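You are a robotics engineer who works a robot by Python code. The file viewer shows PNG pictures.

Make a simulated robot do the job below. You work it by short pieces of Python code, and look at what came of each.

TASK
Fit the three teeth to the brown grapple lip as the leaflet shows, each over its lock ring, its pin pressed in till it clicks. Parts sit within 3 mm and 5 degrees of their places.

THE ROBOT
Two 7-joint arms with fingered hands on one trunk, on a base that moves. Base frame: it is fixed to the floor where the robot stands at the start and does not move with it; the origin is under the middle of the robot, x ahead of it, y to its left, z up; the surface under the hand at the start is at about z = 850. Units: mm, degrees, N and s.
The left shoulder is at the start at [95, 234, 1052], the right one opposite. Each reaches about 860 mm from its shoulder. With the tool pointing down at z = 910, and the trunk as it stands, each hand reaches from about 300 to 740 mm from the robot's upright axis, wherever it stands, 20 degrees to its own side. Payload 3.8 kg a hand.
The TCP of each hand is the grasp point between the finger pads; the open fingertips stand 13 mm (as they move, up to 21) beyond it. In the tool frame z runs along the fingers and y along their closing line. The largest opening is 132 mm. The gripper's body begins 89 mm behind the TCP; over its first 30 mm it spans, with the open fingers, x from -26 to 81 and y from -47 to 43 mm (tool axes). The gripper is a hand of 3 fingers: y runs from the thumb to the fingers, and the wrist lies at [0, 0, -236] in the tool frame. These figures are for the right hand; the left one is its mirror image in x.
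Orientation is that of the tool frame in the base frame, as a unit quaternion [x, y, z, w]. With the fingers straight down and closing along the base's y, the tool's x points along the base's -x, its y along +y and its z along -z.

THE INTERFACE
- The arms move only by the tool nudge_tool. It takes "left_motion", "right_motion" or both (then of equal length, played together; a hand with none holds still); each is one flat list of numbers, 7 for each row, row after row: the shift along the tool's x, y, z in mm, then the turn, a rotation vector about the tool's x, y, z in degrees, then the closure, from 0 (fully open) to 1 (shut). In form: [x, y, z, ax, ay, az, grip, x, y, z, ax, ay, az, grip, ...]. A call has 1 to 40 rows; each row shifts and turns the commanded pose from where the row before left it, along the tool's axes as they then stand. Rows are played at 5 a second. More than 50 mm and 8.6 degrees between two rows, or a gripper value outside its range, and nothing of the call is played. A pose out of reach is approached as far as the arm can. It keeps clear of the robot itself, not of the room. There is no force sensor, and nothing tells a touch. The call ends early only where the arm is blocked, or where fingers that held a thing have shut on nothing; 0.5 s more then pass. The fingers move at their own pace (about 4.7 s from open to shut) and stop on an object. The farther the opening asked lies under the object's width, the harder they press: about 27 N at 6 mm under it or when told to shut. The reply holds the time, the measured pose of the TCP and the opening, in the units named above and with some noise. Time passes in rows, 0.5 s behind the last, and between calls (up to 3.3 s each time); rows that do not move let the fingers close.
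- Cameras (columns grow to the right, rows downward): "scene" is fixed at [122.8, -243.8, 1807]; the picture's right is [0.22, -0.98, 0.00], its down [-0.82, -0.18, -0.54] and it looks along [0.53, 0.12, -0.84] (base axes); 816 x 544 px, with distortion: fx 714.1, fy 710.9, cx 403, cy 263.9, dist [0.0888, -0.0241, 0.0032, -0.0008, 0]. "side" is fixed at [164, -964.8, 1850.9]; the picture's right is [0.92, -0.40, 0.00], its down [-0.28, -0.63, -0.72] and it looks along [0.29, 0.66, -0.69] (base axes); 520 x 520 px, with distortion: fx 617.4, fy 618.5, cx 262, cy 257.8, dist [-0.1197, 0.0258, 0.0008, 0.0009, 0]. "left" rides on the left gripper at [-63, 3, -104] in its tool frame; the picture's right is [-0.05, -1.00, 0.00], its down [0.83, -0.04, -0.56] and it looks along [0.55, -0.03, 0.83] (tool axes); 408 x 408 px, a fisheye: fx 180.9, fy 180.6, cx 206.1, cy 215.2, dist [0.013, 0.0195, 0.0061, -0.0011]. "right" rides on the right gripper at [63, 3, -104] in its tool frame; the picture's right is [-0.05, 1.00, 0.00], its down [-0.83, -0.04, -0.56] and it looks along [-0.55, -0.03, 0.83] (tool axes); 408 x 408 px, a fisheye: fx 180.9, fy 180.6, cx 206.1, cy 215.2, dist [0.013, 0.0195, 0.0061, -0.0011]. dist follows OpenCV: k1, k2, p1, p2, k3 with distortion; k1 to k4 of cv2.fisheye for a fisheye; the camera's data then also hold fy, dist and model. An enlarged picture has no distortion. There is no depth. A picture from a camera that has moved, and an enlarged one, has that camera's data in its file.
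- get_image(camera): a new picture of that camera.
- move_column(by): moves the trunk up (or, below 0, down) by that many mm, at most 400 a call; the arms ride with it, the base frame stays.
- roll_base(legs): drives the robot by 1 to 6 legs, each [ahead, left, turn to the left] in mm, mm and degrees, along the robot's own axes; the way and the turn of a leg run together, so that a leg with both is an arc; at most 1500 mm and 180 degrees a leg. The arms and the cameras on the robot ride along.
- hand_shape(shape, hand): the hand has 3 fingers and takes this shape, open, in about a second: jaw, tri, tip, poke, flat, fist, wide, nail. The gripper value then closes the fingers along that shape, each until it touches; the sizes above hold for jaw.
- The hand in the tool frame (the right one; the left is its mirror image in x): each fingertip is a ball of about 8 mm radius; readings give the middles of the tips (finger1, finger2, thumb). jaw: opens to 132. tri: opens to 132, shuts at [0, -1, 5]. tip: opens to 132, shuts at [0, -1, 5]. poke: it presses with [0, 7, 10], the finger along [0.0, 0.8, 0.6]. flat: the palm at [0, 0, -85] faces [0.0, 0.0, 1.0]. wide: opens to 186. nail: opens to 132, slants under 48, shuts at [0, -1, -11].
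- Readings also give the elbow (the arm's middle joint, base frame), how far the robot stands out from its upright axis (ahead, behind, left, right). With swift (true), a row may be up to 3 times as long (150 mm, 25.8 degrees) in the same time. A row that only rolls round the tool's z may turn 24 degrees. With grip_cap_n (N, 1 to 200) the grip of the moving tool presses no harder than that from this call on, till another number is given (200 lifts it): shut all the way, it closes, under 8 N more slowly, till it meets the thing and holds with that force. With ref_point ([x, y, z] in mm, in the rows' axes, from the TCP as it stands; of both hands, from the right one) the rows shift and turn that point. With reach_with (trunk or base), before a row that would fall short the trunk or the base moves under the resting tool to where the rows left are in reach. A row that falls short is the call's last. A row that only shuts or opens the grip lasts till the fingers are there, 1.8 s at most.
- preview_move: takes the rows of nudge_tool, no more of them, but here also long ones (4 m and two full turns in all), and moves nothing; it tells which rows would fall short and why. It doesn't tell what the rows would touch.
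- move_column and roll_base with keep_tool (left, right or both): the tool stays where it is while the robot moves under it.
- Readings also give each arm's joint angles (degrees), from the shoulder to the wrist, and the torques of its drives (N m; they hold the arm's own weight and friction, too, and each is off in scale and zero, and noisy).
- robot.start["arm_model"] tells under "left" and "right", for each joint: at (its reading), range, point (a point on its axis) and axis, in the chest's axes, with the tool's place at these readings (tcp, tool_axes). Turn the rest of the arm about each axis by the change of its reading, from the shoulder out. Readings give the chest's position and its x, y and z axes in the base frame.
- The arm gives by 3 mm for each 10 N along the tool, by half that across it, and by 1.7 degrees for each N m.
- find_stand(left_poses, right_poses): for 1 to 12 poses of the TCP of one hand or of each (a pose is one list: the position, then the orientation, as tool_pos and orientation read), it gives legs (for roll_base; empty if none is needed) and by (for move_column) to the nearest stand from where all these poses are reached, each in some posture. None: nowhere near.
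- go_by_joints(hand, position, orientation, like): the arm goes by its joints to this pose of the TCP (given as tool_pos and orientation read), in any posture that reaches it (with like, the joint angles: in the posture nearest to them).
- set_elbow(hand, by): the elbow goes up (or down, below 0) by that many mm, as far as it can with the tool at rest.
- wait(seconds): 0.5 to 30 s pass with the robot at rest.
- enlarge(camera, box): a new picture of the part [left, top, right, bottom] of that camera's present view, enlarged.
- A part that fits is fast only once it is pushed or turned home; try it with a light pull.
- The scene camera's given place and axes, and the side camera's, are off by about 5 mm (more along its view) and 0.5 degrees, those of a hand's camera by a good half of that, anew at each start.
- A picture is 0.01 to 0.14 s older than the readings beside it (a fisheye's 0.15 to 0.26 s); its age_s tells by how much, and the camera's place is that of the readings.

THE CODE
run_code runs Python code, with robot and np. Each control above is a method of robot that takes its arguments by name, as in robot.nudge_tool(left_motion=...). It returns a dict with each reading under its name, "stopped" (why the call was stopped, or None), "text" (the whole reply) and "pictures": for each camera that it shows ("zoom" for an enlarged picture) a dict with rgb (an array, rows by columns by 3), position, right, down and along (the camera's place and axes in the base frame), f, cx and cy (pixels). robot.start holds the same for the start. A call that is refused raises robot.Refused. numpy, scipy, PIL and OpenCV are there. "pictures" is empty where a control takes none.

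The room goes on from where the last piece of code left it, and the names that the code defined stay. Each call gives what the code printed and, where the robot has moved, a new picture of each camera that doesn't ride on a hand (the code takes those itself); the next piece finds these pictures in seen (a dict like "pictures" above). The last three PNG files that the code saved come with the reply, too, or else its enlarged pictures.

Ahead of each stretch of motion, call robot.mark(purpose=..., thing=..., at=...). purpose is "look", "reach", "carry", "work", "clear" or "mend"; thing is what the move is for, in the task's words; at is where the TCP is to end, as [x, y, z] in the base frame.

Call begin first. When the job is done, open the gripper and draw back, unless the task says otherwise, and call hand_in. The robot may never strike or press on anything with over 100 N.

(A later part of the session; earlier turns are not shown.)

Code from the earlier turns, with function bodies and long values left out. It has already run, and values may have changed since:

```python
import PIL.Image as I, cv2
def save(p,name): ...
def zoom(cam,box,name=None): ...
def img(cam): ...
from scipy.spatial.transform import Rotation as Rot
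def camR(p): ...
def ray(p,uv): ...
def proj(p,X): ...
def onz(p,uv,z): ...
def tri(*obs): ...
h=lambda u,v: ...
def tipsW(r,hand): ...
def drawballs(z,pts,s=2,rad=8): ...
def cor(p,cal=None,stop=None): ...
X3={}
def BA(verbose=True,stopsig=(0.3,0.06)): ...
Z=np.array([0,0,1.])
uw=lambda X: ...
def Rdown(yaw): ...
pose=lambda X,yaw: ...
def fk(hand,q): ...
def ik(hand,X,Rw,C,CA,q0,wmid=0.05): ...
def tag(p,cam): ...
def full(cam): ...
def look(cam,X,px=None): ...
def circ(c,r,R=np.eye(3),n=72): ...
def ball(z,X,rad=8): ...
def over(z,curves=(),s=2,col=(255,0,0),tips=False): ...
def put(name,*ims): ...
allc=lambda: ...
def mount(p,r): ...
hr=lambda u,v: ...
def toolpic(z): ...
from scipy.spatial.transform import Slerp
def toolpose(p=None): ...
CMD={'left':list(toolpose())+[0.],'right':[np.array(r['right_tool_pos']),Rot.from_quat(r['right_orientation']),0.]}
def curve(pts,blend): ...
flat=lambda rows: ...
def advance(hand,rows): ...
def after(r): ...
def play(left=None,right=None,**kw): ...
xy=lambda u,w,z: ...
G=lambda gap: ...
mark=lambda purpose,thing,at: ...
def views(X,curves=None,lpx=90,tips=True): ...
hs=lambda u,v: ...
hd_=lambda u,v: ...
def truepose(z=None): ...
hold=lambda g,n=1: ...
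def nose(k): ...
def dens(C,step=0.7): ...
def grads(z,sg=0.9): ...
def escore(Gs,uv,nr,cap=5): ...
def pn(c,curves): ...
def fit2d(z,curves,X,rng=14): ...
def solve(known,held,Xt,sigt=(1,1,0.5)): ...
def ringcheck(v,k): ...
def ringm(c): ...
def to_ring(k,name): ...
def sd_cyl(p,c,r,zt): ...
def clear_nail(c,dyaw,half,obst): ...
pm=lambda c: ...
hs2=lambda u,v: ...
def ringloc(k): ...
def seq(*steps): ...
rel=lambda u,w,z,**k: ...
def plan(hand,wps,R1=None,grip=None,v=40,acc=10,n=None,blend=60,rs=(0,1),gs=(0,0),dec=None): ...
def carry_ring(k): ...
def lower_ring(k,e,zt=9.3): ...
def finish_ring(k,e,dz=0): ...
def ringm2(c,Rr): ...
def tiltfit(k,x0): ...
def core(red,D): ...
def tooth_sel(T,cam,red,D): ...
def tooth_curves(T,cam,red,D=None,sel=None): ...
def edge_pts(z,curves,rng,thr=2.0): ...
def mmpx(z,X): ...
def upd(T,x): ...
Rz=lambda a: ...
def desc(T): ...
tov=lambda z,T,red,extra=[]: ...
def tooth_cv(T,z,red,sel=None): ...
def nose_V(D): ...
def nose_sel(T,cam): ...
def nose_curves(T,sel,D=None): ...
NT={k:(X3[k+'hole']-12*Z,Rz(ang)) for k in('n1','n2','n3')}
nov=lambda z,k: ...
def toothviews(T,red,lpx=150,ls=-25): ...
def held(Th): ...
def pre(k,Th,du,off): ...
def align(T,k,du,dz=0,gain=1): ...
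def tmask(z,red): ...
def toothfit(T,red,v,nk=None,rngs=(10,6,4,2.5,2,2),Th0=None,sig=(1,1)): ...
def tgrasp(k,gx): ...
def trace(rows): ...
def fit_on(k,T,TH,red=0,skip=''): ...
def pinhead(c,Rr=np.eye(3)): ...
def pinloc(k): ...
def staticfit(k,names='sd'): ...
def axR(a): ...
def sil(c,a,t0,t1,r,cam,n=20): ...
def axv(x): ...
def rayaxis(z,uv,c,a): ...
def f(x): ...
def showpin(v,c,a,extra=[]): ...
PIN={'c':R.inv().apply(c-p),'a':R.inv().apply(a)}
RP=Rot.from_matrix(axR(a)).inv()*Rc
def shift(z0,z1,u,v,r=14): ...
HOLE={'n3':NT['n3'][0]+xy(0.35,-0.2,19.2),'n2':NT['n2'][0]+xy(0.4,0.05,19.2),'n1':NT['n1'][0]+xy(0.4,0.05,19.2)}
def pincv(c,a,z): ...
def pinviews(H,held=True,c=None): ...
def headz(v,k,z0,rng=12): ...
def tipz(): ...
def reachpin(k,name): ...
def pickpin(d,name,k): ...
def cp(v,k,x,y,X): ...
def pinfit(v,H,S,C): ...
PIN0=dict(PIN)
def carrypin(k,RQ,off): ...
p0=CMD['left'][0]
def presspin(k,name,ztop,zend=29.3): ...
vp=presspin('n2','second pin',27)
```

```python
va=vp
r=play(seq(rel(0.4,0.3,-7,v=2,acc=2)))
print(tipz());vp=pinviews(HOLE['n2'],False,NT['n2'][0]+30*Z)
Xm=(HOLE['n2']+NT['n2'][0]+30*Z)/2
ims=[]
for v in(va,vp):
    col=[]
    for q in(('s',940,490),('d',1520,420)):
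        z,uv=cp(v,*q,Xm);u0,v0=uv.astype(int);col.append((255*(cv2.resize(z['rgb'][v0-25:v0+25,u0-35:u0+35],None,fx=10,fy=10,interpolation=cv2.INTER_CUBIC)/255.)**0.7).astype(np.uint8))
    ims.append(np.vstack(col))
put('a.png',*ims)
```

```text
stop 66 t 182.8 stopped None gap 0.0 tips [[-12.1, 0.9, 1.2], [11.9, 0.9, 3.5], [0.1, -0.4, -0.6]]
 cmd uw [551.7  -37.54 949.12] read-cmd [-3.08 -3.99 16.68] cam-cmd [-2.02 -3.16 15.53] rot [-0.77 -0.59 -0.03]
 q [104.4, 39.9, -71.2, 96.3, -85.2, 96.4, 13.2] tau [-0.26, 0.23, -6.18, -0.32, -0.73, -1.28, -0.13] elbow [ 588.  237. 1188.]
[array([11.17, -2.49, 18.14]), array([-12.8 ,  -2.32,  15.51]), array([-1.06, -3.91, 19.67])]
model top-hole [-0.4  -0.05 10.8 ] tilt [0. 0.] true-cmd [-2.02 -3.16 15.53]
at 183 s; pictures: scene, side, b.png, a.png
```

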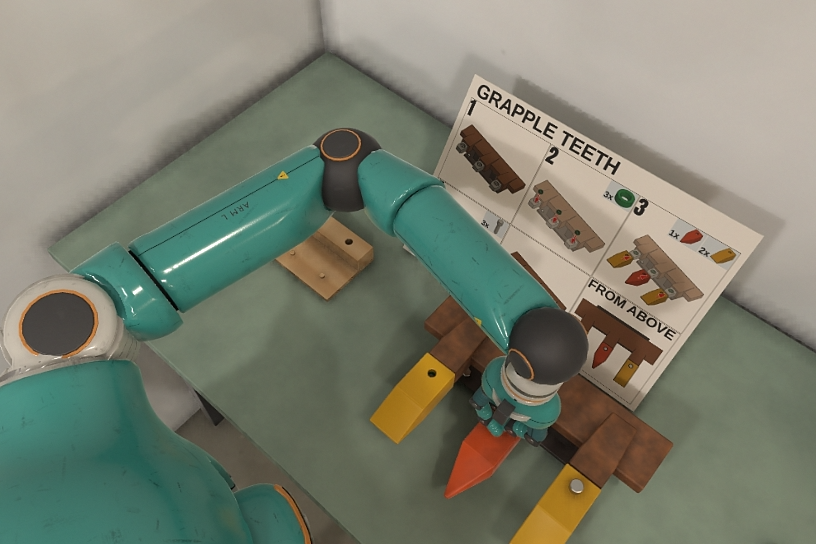

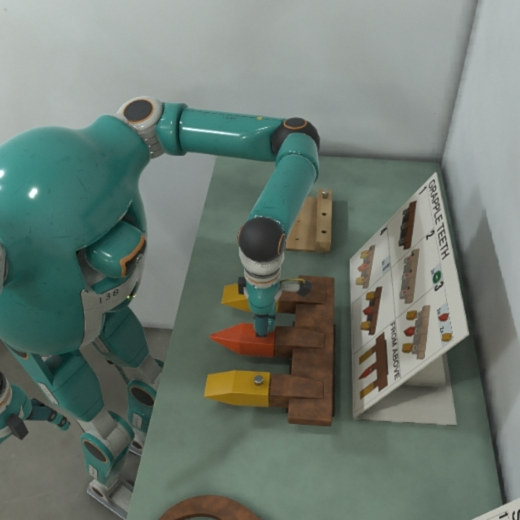

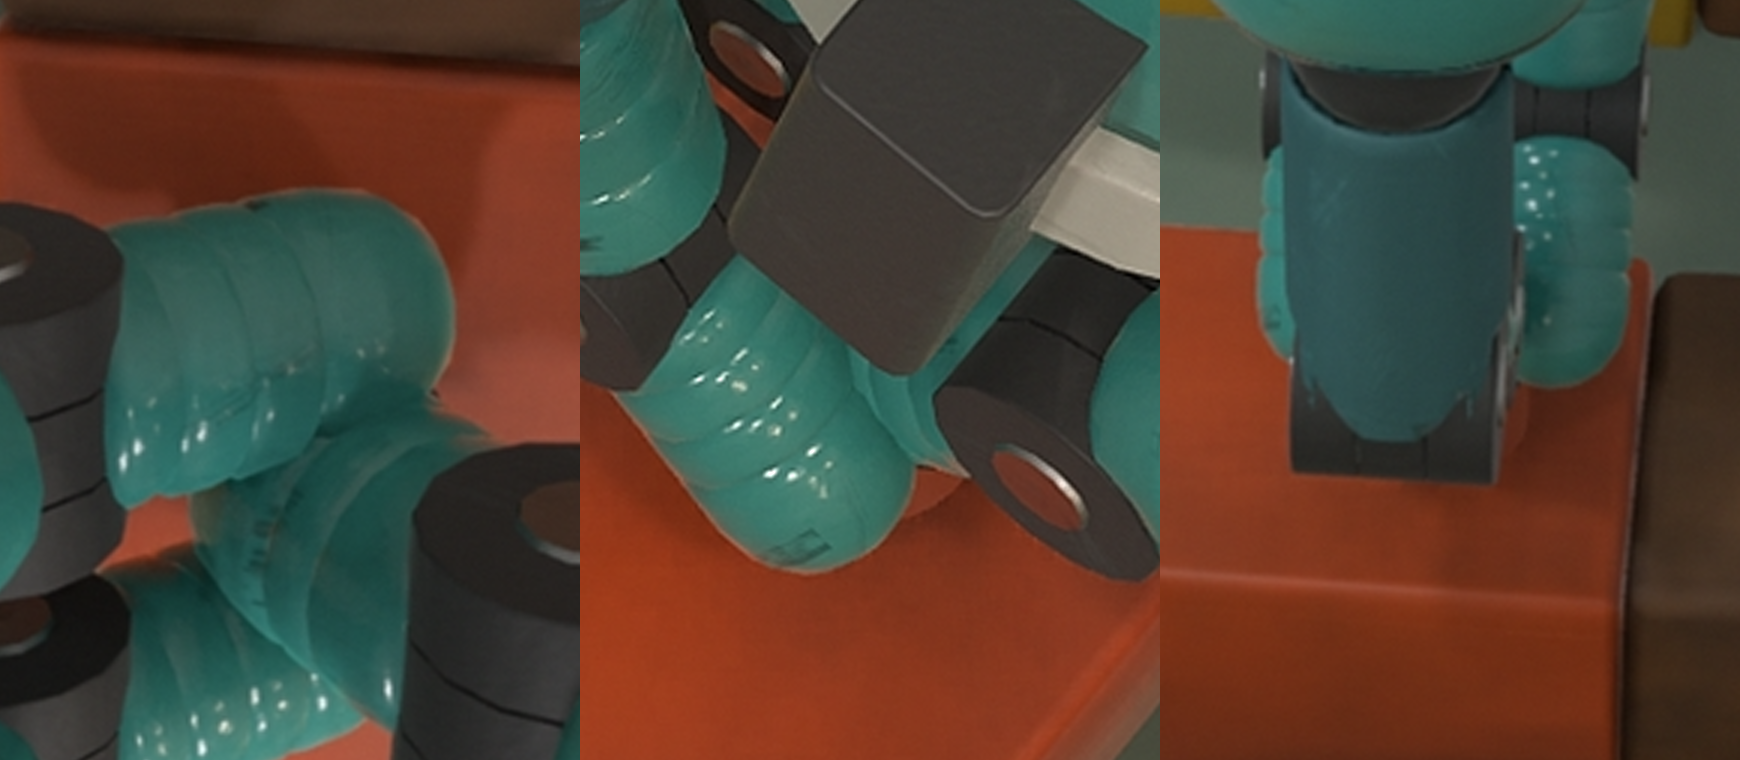

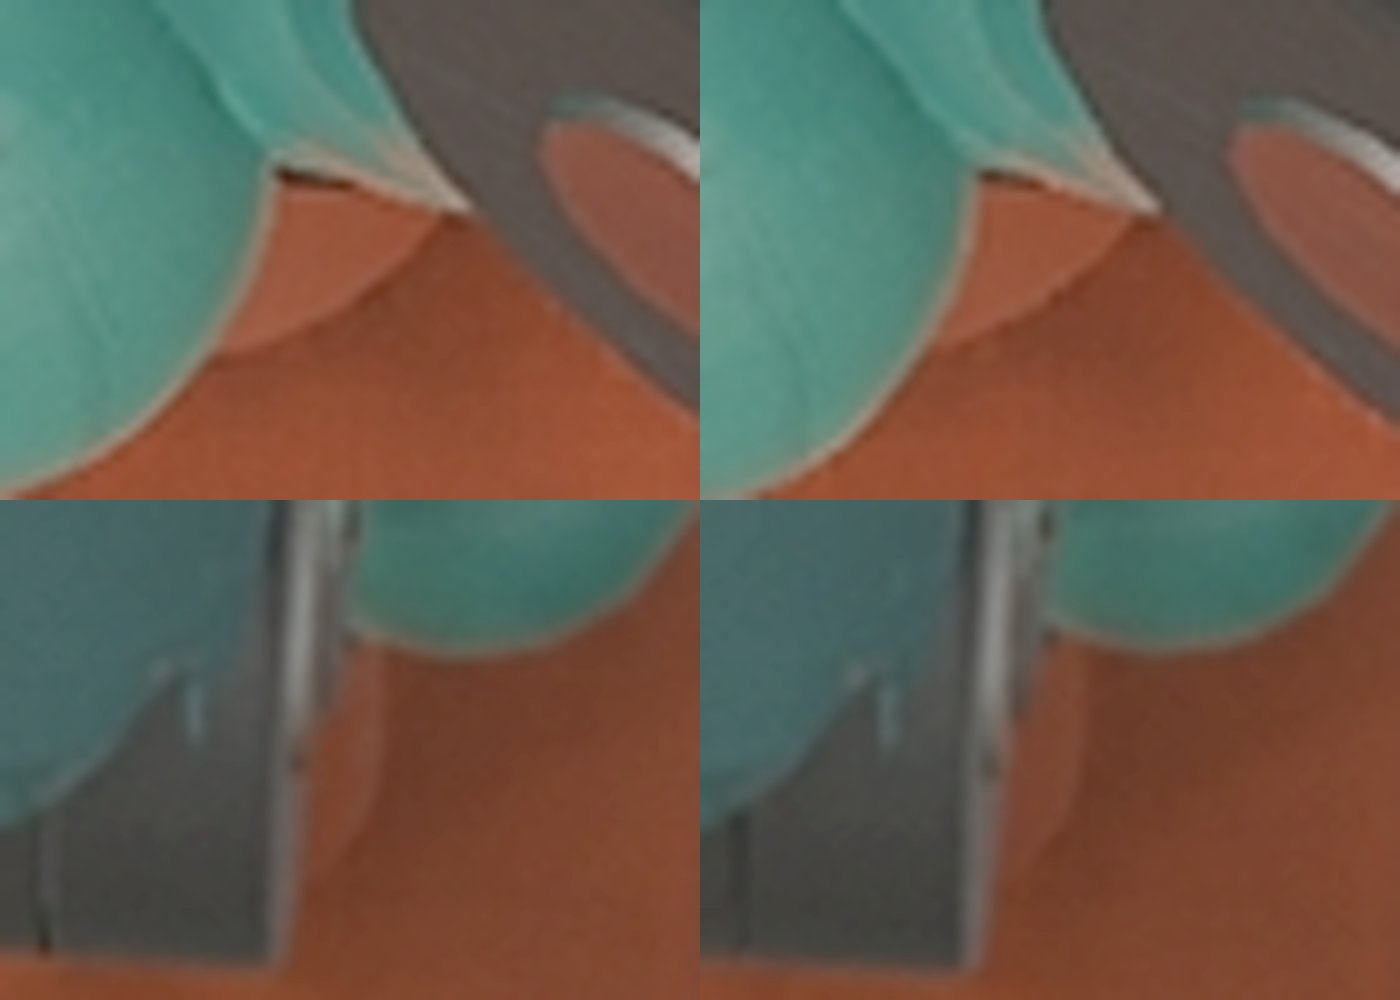

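```python
def pullpin(k,name,du=0.6,dw=-3.4):
    n=NT[k][0];mark('work',name,n+36*Z)
    play(seq(lambda:plan('left',[n+xy(0.8,-0.7,45)],v=7,acc=4),lambda:plan('left',[n+xy(du,dw,46)],None,G(15),v=2,acc=2,n=3),
       lambda:plan('left',[n+xy(du,dw,35.3)],v=4,acc=2,dec=2),lambda:hold(1)),grip_cap_n=14);print(tipz())
    v0=pinviews(HOLE[k],False,n+30*Z)
    play(seq(rel(0,0,3.5,v=1.5,acc=1.5)));print(tipz())
    return v0,pinviews(HOLE[k],False,n+30*Z)
va,vp=pullpin('n2','second pin')
```

```text
stop 67 t 187.0 stopped None gap 6.6 tips [[-12.1, 10.5, 5.3], [12.3, 9.9, 5.4], [0.8, -10.8, 3.7]]
 cmd uw [550.7  -41.04 962.12] read-cmd [-1.27  0.54 -2.72] cam-cmd [-1.81  0.14 -1.83] rot [-0.1  -0.15 -0.08]
 q [104.2, 39.5, -71.5, 96.0, -85.2, 96.5, 13.1] tau [15.8, 4.4, 5.33, -0.47, 0.02, 0.12, -0.04] elbow [ 585.  235. 1184.]
[array([11.2 ,  7.82,  9.39]), array([-13.2 ,   7.27,   9.09]), array([ -1.73, -13.52,   9.13])]
model top-hole [-0.4  -0.05 10.8 ] tilt [0. 0.] true-cmd [-1.81  0.14 -1.83]
stop 68 t 188.1 stopped None gap 6.4 tips [[-12.1, 10.1, 3.4], [12.3, 7.3, 3.9], [0.0, -7.7, 1.7]]
 cmd uw [550.7  -41.04 965.62] read-cmd [-0.71 -1.1  -2.42] cam-cmd [-1.4   0.38 -2.08] rot [-0.11 -0.01 -0.09]
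 q [104.6, 39.5, -71.3, 95.8, -84.8, 96.8, 13.1] tau [15.96, 5.34, 5.29, -0.04, 0.03, 0.04, -0.04] elbow [ 587.  233. 1188.]
[array([11.67,  6.57, 14.74]), array([-12.73,   3.86,  13.92]), array([ -0.46, -11.29,  14.92])]
model top-hole [-0.4  -0.05 10.8 ] tilt [0. 0.] true-cmd [-1.4   0.38 -2.08]
at 188 s; pictures: scene, side, a.png, b.png
```

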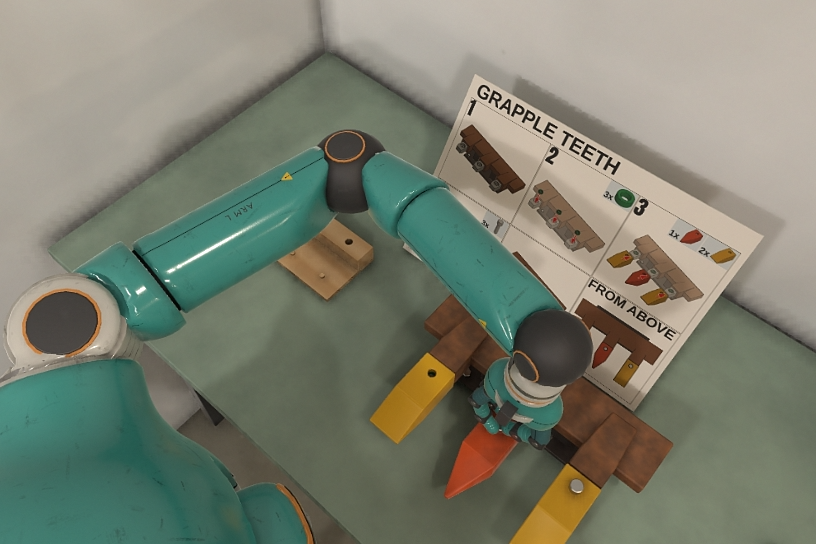

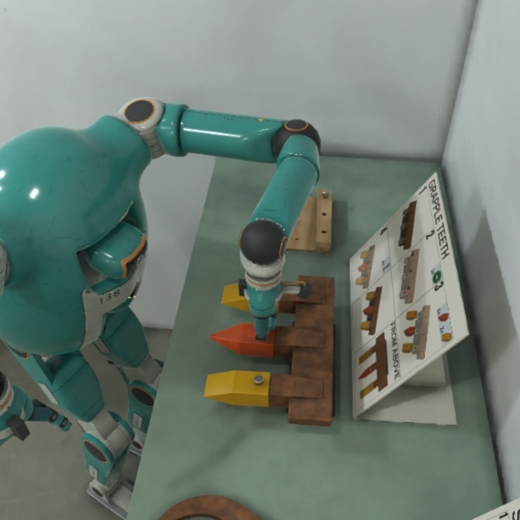

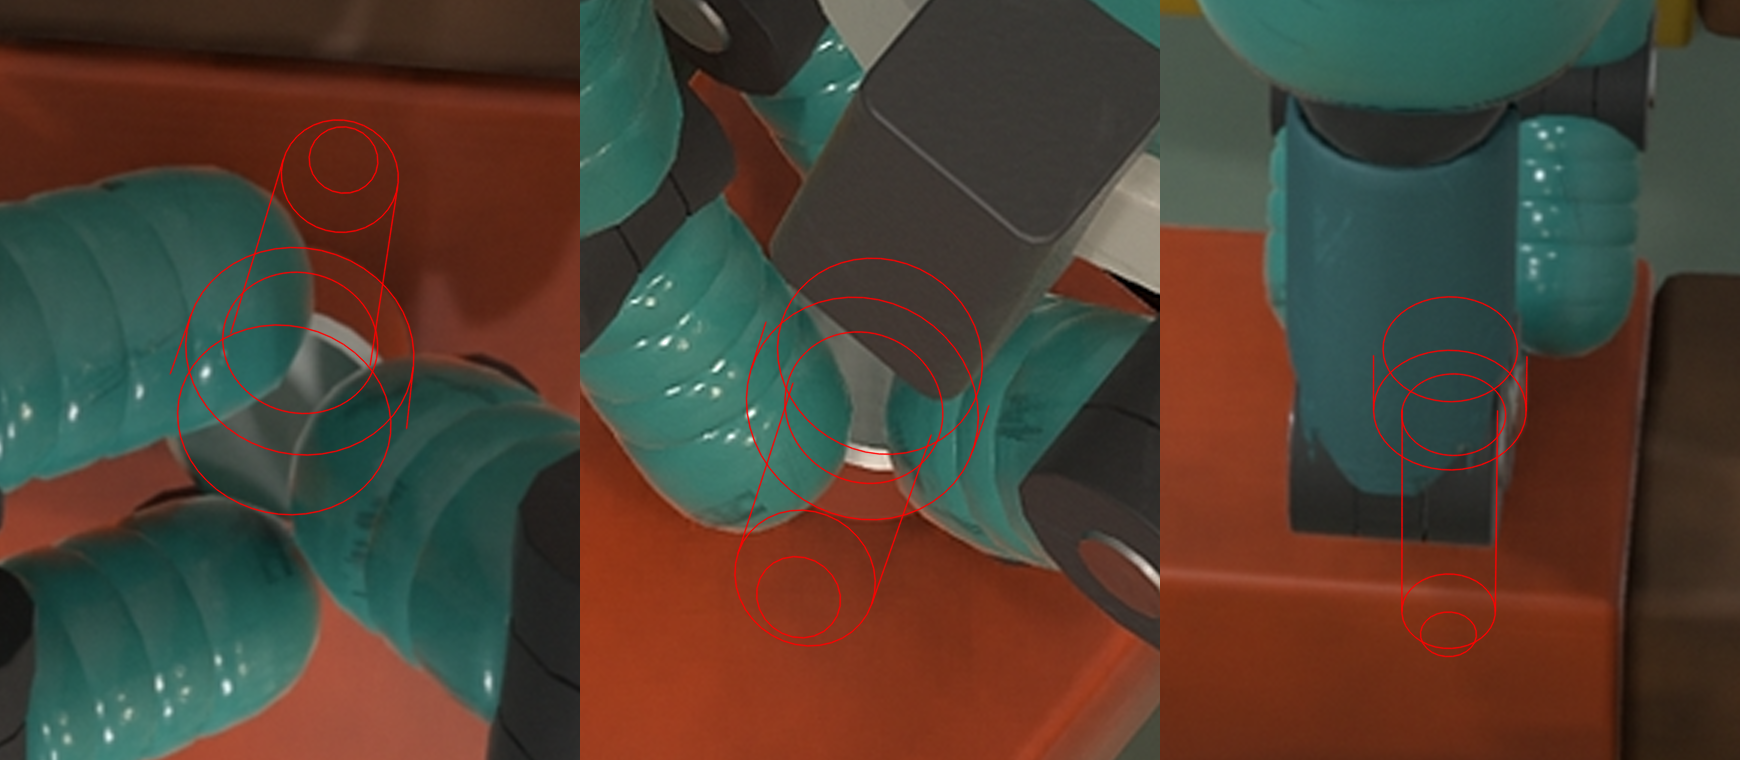

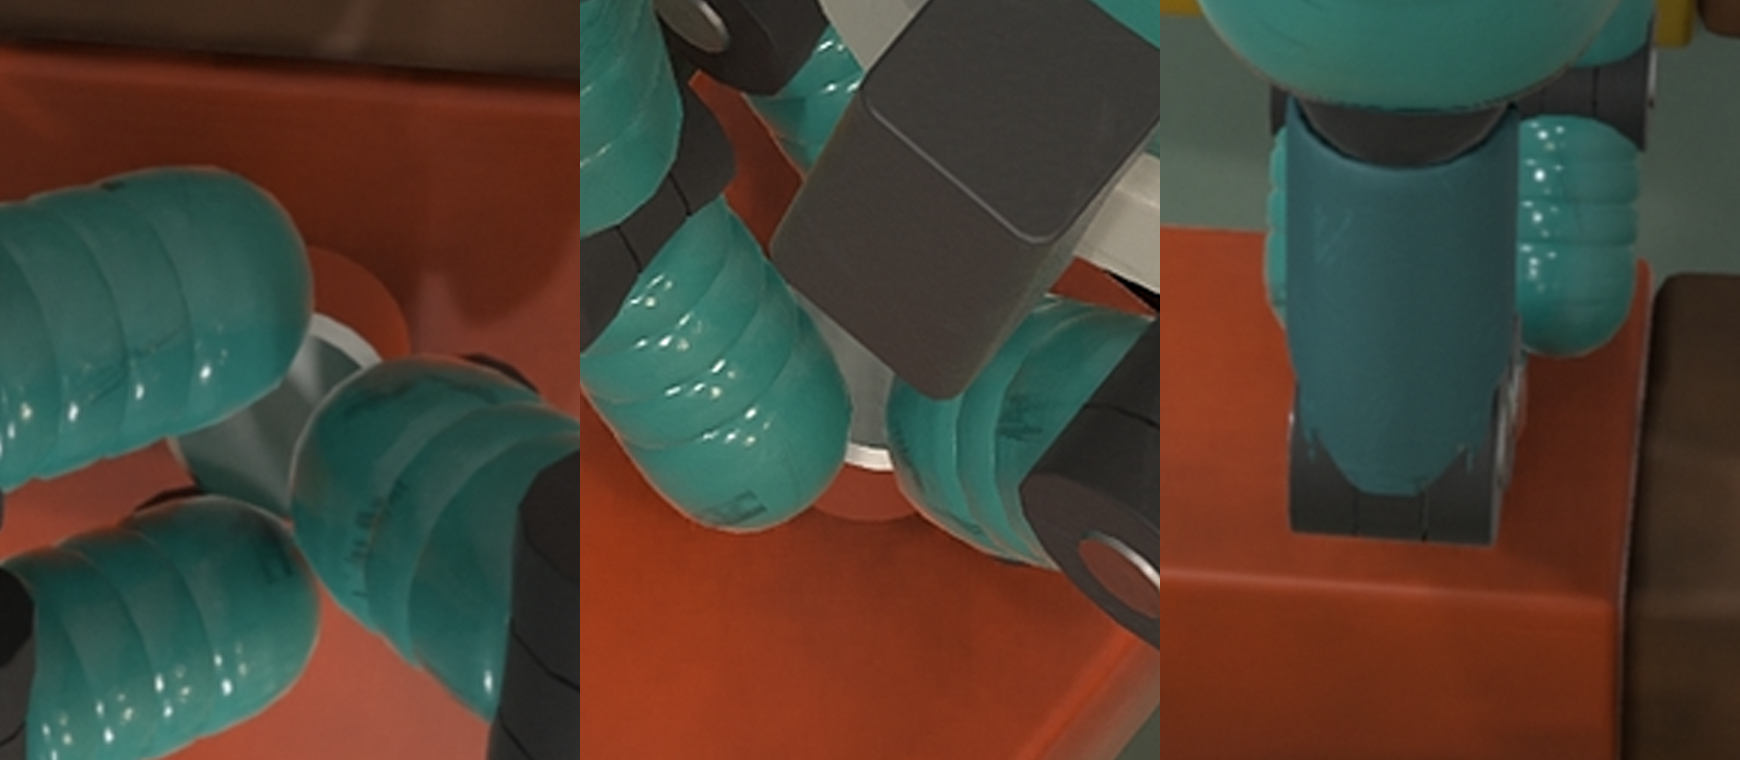

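```python
PIN.update(PIN0)
mark('clear','second pin',CMD['left'][0]+30*Z)
d=reachpin('pinA','third pin')
def heads(ks):
    ims=[]
    for k in ks:
        c=NT[k][0]+30*Z;zs_=look('scene',c);zd_=look('side',c)
        X,e=tri((cor(zs_),fit2d(zs_,pinhead(c),c,6)),(cor(zd_),fit2d(zd_,pinhead(c),c,6)));print(k,'pin top',uw(X-NT[k][0]),e)
        staticfit(k);col=[]
        for z in(zd_,zs_):
            u0,v0=proj(cor(z),c-5*Z)[0].astype(int);col.append(cv2.resize(z['rgb'][v0-55:v0+55,u0-55:u0+55],None,fx=5,fy=5,interpolation=cv2.INTER_CUBIC))
        ims.append(np.vstack(col))
    put('b.png',*ims)
heads(['n2','n3'])
```

```text
[551. -41. 972.] [551. -38. 988.] [556. -15. 997.] [564.  20. 998.] [573.  62. 998.] [582. 104. 998.] [591. 146. 999.] [600. 188. 999.] [609. 229. 999.] [618. 271. 999.] [627. 312. 999.] [ 634.  349. 1000.] [ 641.  381. 1000.] [647. 409. 997.] [652. 431. 987.] [655. 445. 973.] [657. 452. 960.] [658. 454. 948.] [658. 454. 941.] [658. 454. 938.] every row is in reach
left fingertips at
stop 69 t 193.3 stopped None gap 21.3 tips [[-12.5, 18.5, 4.6], [12.7, 19.7, 4.6], [-0.1, -20.3, 4.1]]
 cmd uw [657.67 454.23 937.95] read-cmd [ 0.33 -1.37 -3.85] cam-cmd [-0.2  -1.38 -4.  ] rot [-0.01 -0.   -0.14]
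 q [71.3, 114.9, -70.6, 109.4, -78.1, 73.4, -52.4] tau [5.15, 10.0, 4.92, -1.23, -0.15, -0.14, -0.04] elbow [ 412.  579. 1261.]
scene pin shift [0.03 0.8  0.  ]
stop corr [ 0.41 -0.48 -0.06 -0.01 -0.01 -0.  ] chi 0.7 true-cmd [ 0.28 -1.77 -4.25] held in tool 
pin top in tool [ 0.34  1.82 27.24]
to go [ -0.48   1.37 -26.75]
n2 pin top [ 0.12 -0.05 30.34] [0.07, 0.07]
n2 mouth-nose [19.96  0.13 -0.71] angles [-0.03 -0.12  0.13] hole-nose [ 0.5   0.1  19.06]
n3 pin top [-0.58  0.45 30.71] [0.13, 0.13]
n3 mouth-nose [19.09 -0.24  0.45] angles [-0.8  -1.6   0.28] hole-nose [-0.88 -0.06 19.71]
at 193 s; pictures: scene, side, a.png, b.png
```

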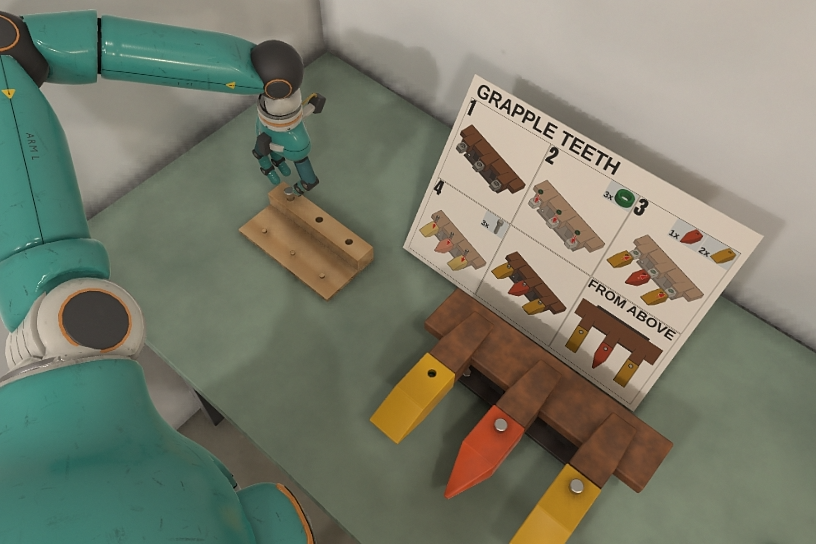

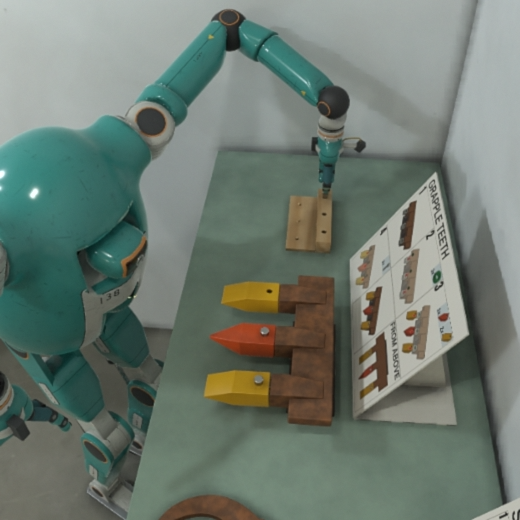

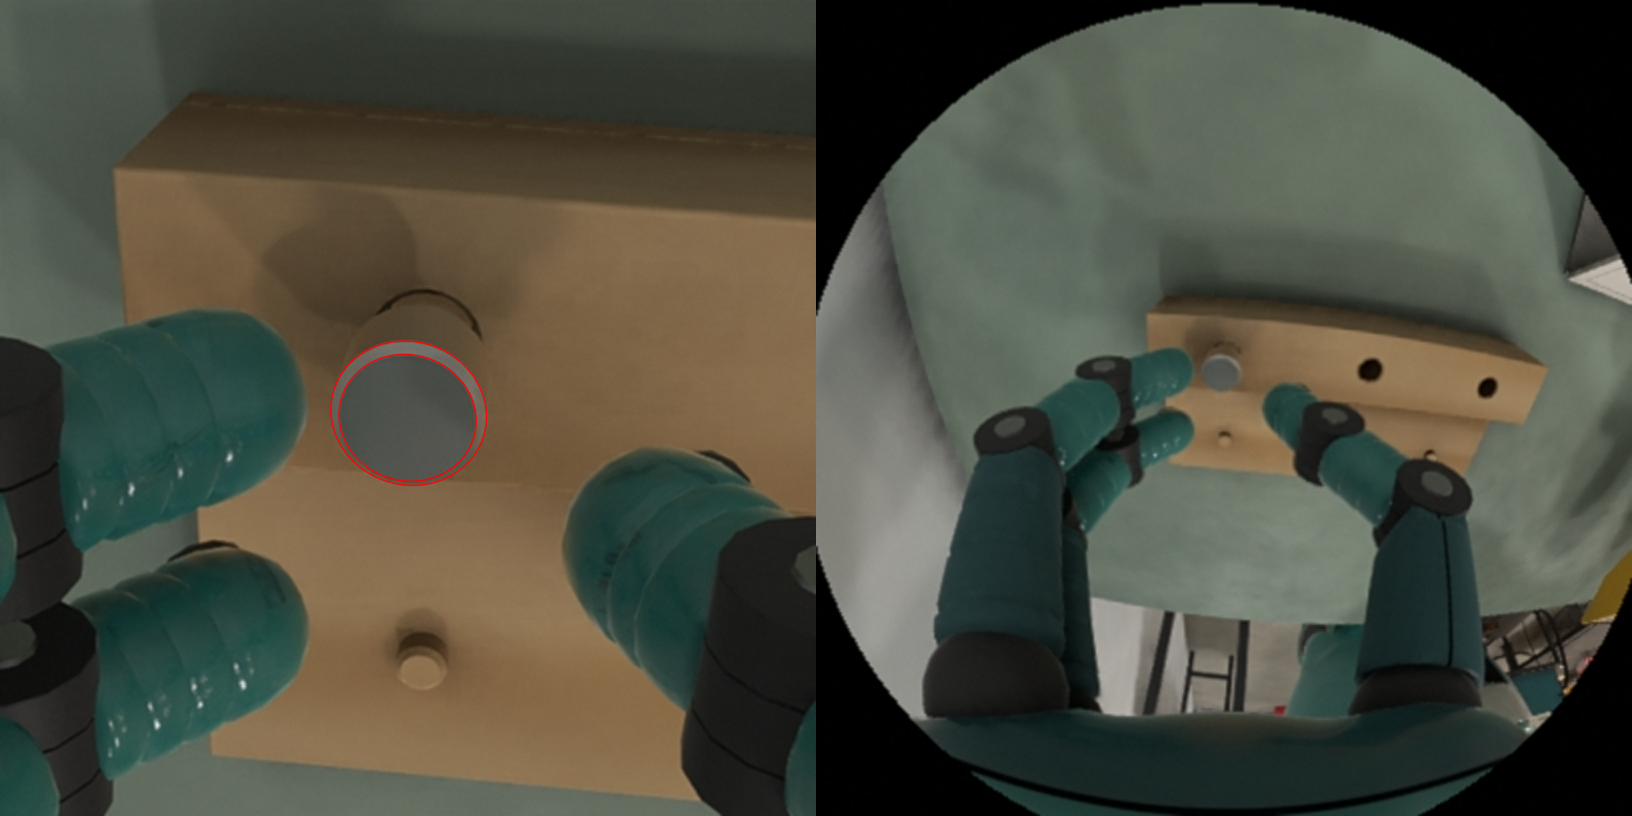

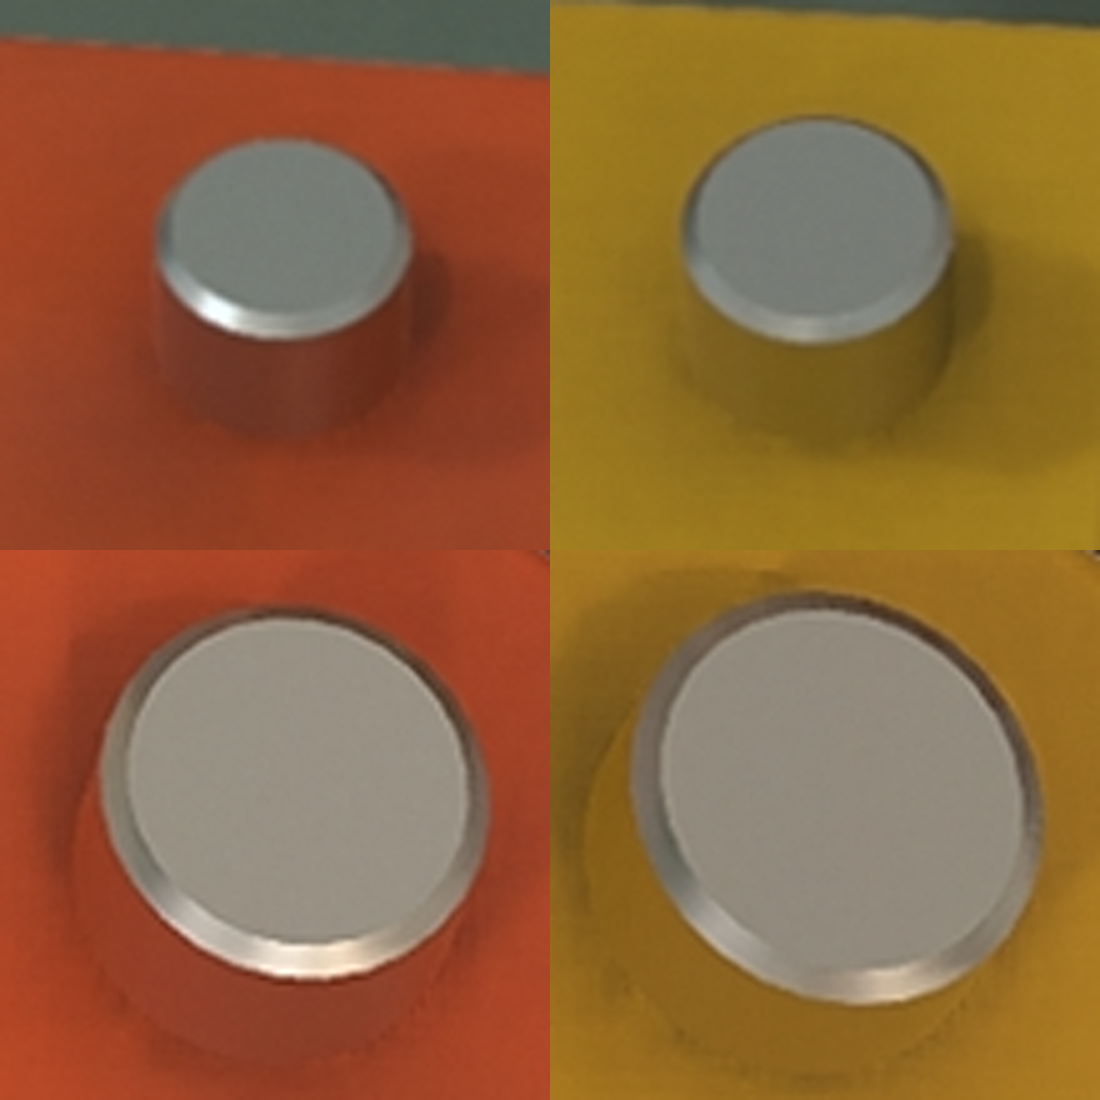

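```python
if pickpin(d*[0.8,0.8,1]+[0,0,-0.4],'third pin','n1'):
    hc=X3['pinA'].copy();hc[2]=905
    vp=pinviews(hc)
```

```text
stop 70 t 196.1 stopped None gap 7.6 tips [[-12.3, 11.5, 4.8], [12.4, 10.4, 5.2], [-0.4, -10.9, 3.0]]
 cmd uw [657.28 455.32 910.8 ] read-cmd [ 0.71 -2.24 -3.6 ] cam-cmd [ 0.97 -2.23 -3.42] rot [-0.02 -0.07 -0.15]
 q [68.9, 113.5, -72.2, 109.4, -79.9, 69.4, -51.6] tau [5.54, 9.68, 4.99, -1.41, -0.09, -0.08, -0.05] elbow [ 421.  575. 1253.]
stop 71 t 198.0 stopped None gap 7.6 tips [[-12.3, 11.5, 4.8], [12.4, 10.4, 5.2], [-0.4, -10.9, 3.0]]
 cmd uw [657.28 455.32 960.8 ] read-cmd [ 0.37 -0.6  -5.5 ] cam-cmd [ 2.09 -1.3  -4.67] rot [-0.06 -0.11 -0.  ]
 q [71.6, 116.3, -67.6, 108.8, -76.3, 76.6, -53.6] tau [5.7, 9.65, 5.35, -1.78, -0.1, -0.06, -0.05] elbow [ 405.  580. 1269.]
model top-hole [ 1.91  0.19 50.89] tilt [-0.02 -0.01] true-cmd [ 2.09 -1.3  -4.67]
at 198 s; pictures: scene, side, a.png, b.png
```

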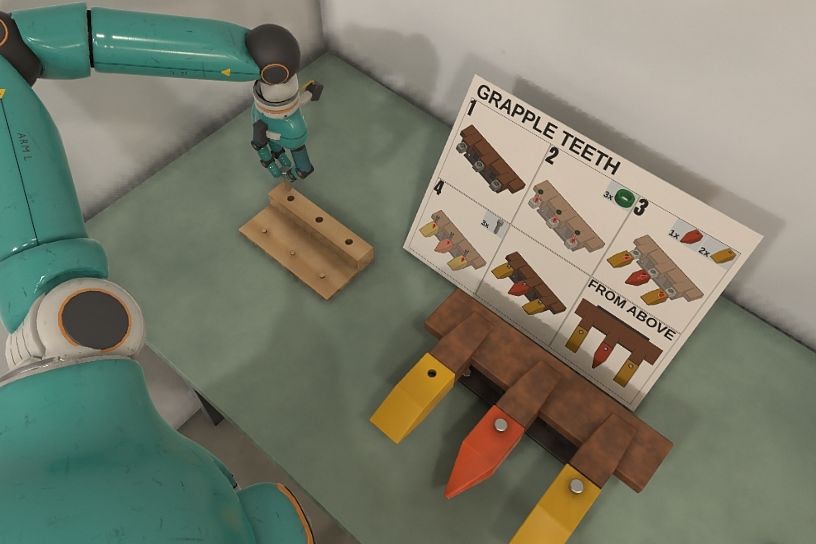

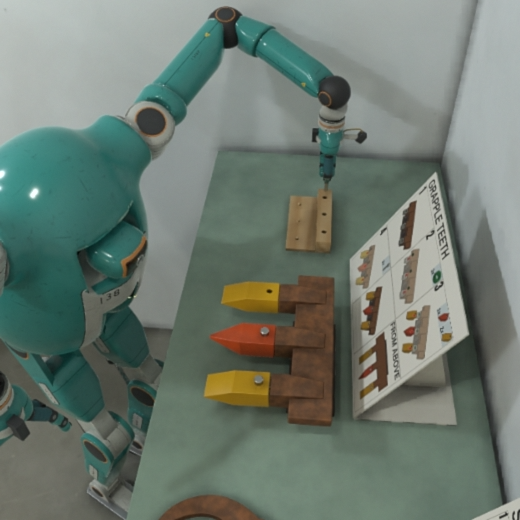

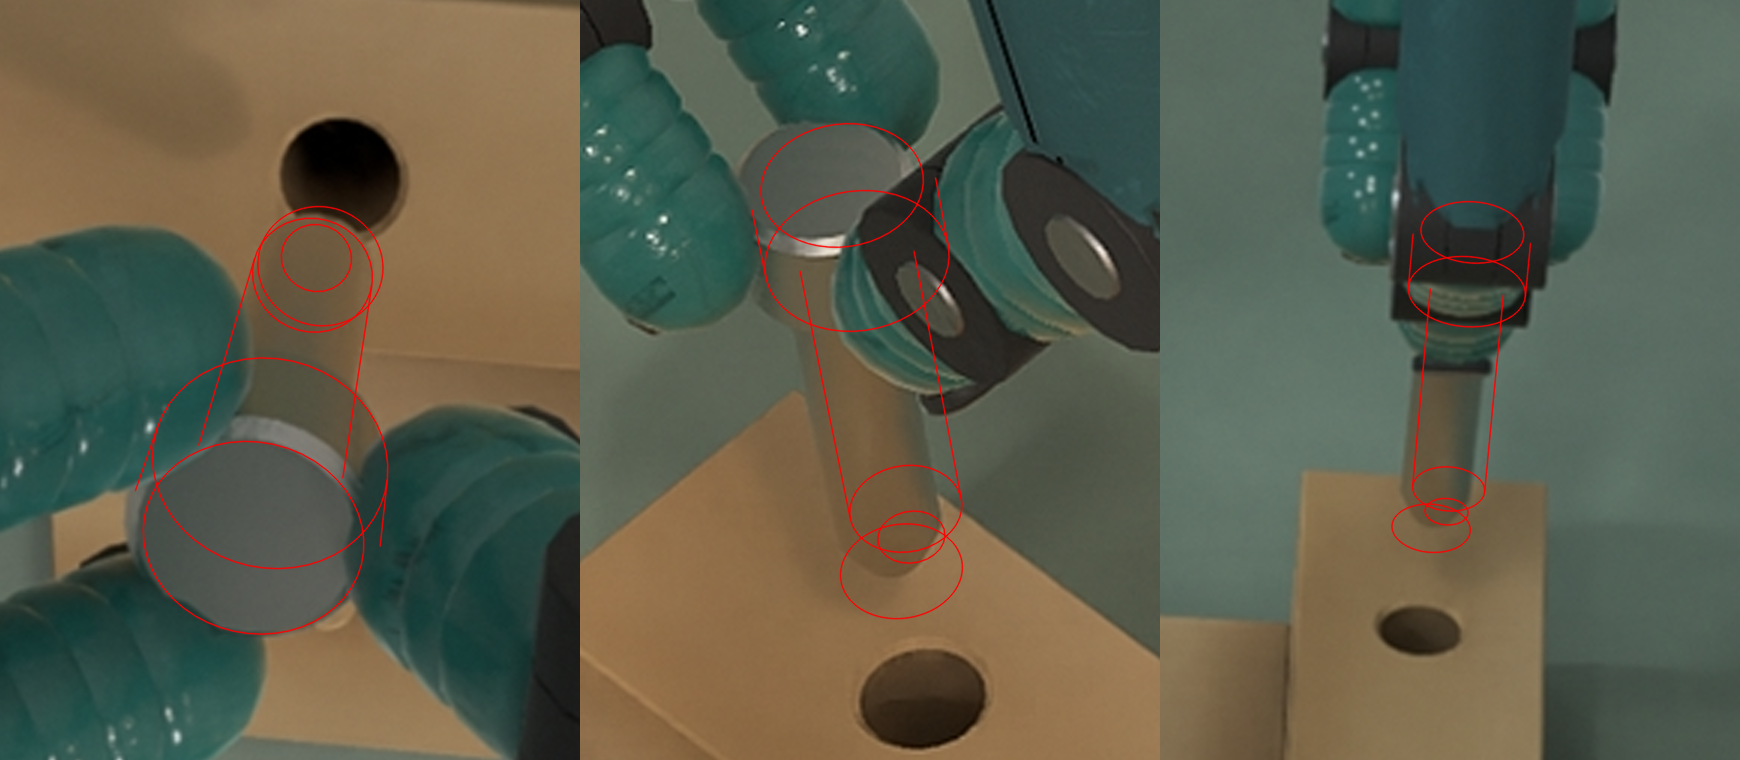

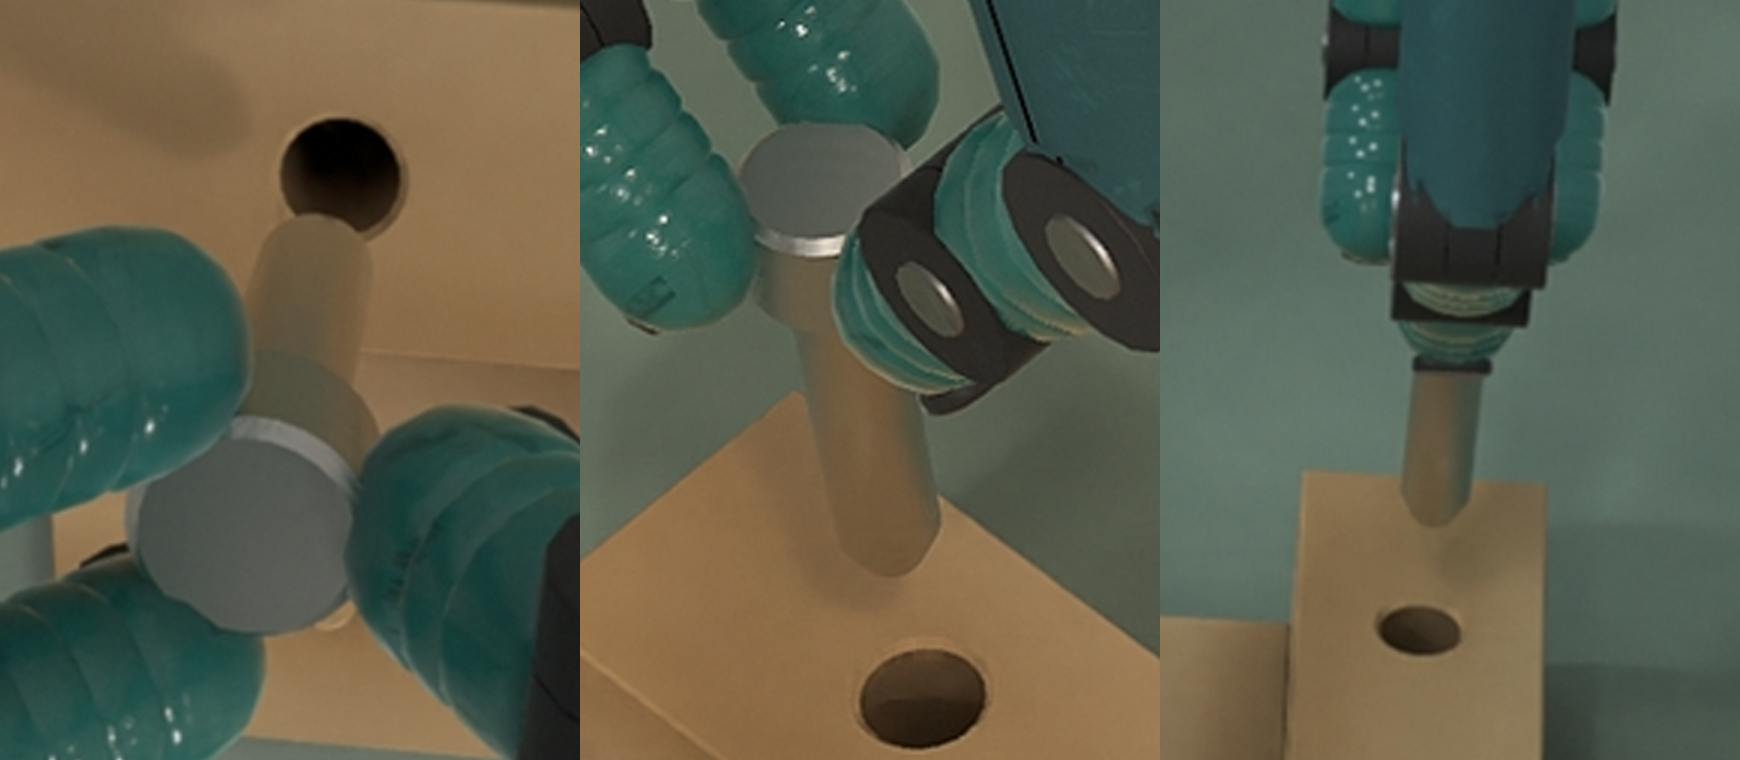

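```python
RQ=pinfit(vp,hc,[('l',255,275),('l',372,275),('l',357,370),('s',797,350),('s',836,535),('s',923,420),('s',941,520),('d',1411,385),('d',1401,490),('d',1482,385),('d',1470,500)],[('l',246,536),('s',823,181)])
RQ=Slerp([0,1],Rot.concatenate([RP,RQ]))(0.6)
if np.degrees((RQ*RP.inv()).magnitude())<3: vp=carrypin('n1',RQ,(-0.5,0.5,-2.8))
```

```text
tilt [0.84 0.71] {'c': array([-0.25,  3.12,  0.88]), 'a': array([-0.02,  0.1 , -1.  ])} [-0.03 -0.09  0.14  0.11 -0.12 -0.03 -0.08  0.14 -0.03 -0.03  0.1   0.03  0.06 -0.07  0.05 -0.09  0.25  0.13]
[656. 452. 966.] [654. 442. 978.] [651. 428. 998.] [ 644.  401. 1017.] [ 634.  362. 1022.] [ 622.  323. 1023.] [ 611.  284. 1023.] [ 601.  246. 1023.] [ 591.  212. 1023.] [ 582.  182. 1024.] [ 575.  155. 1024.] [ 568.  131. 1024.] [ 562.  111. 1024.] [ 558.   95. 1023.] [ 554.   82. 1020.] [ 552.   74. 1015.] [ 551.   70. 1010.] [ 550.   68. 1008.] stop 72 t 201.9 stopped None gap 7.6 tips [[-12.3, 11.5, 4.8], [12.4, 10.4, 5.2], [-0.4, -10.9, 3.0]]
 cmd uw [ 550.42   68.43 1008.31] read-cmd [ 0.11 -1.18 -3.31] cam-cmd [-0.45 -0.67 -1.87] rot [-0.14  0.19 -0.24]
 q [101.5, 58.1, -64.6, 114.3, -79.0, 100.9, 13.8] tau [13.56, 4.65, 5.41, -0.41, -0.09, -0.09, -0.02] elbow [ 589.  341. 1207.]
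model top-hole [-0.24 -1.18 59.92] tilt [0.63 0.37] true-cmd [-0.45 -0.67 -1.87]
at 202 s; pictures: scene, side, a.png, b.png
```

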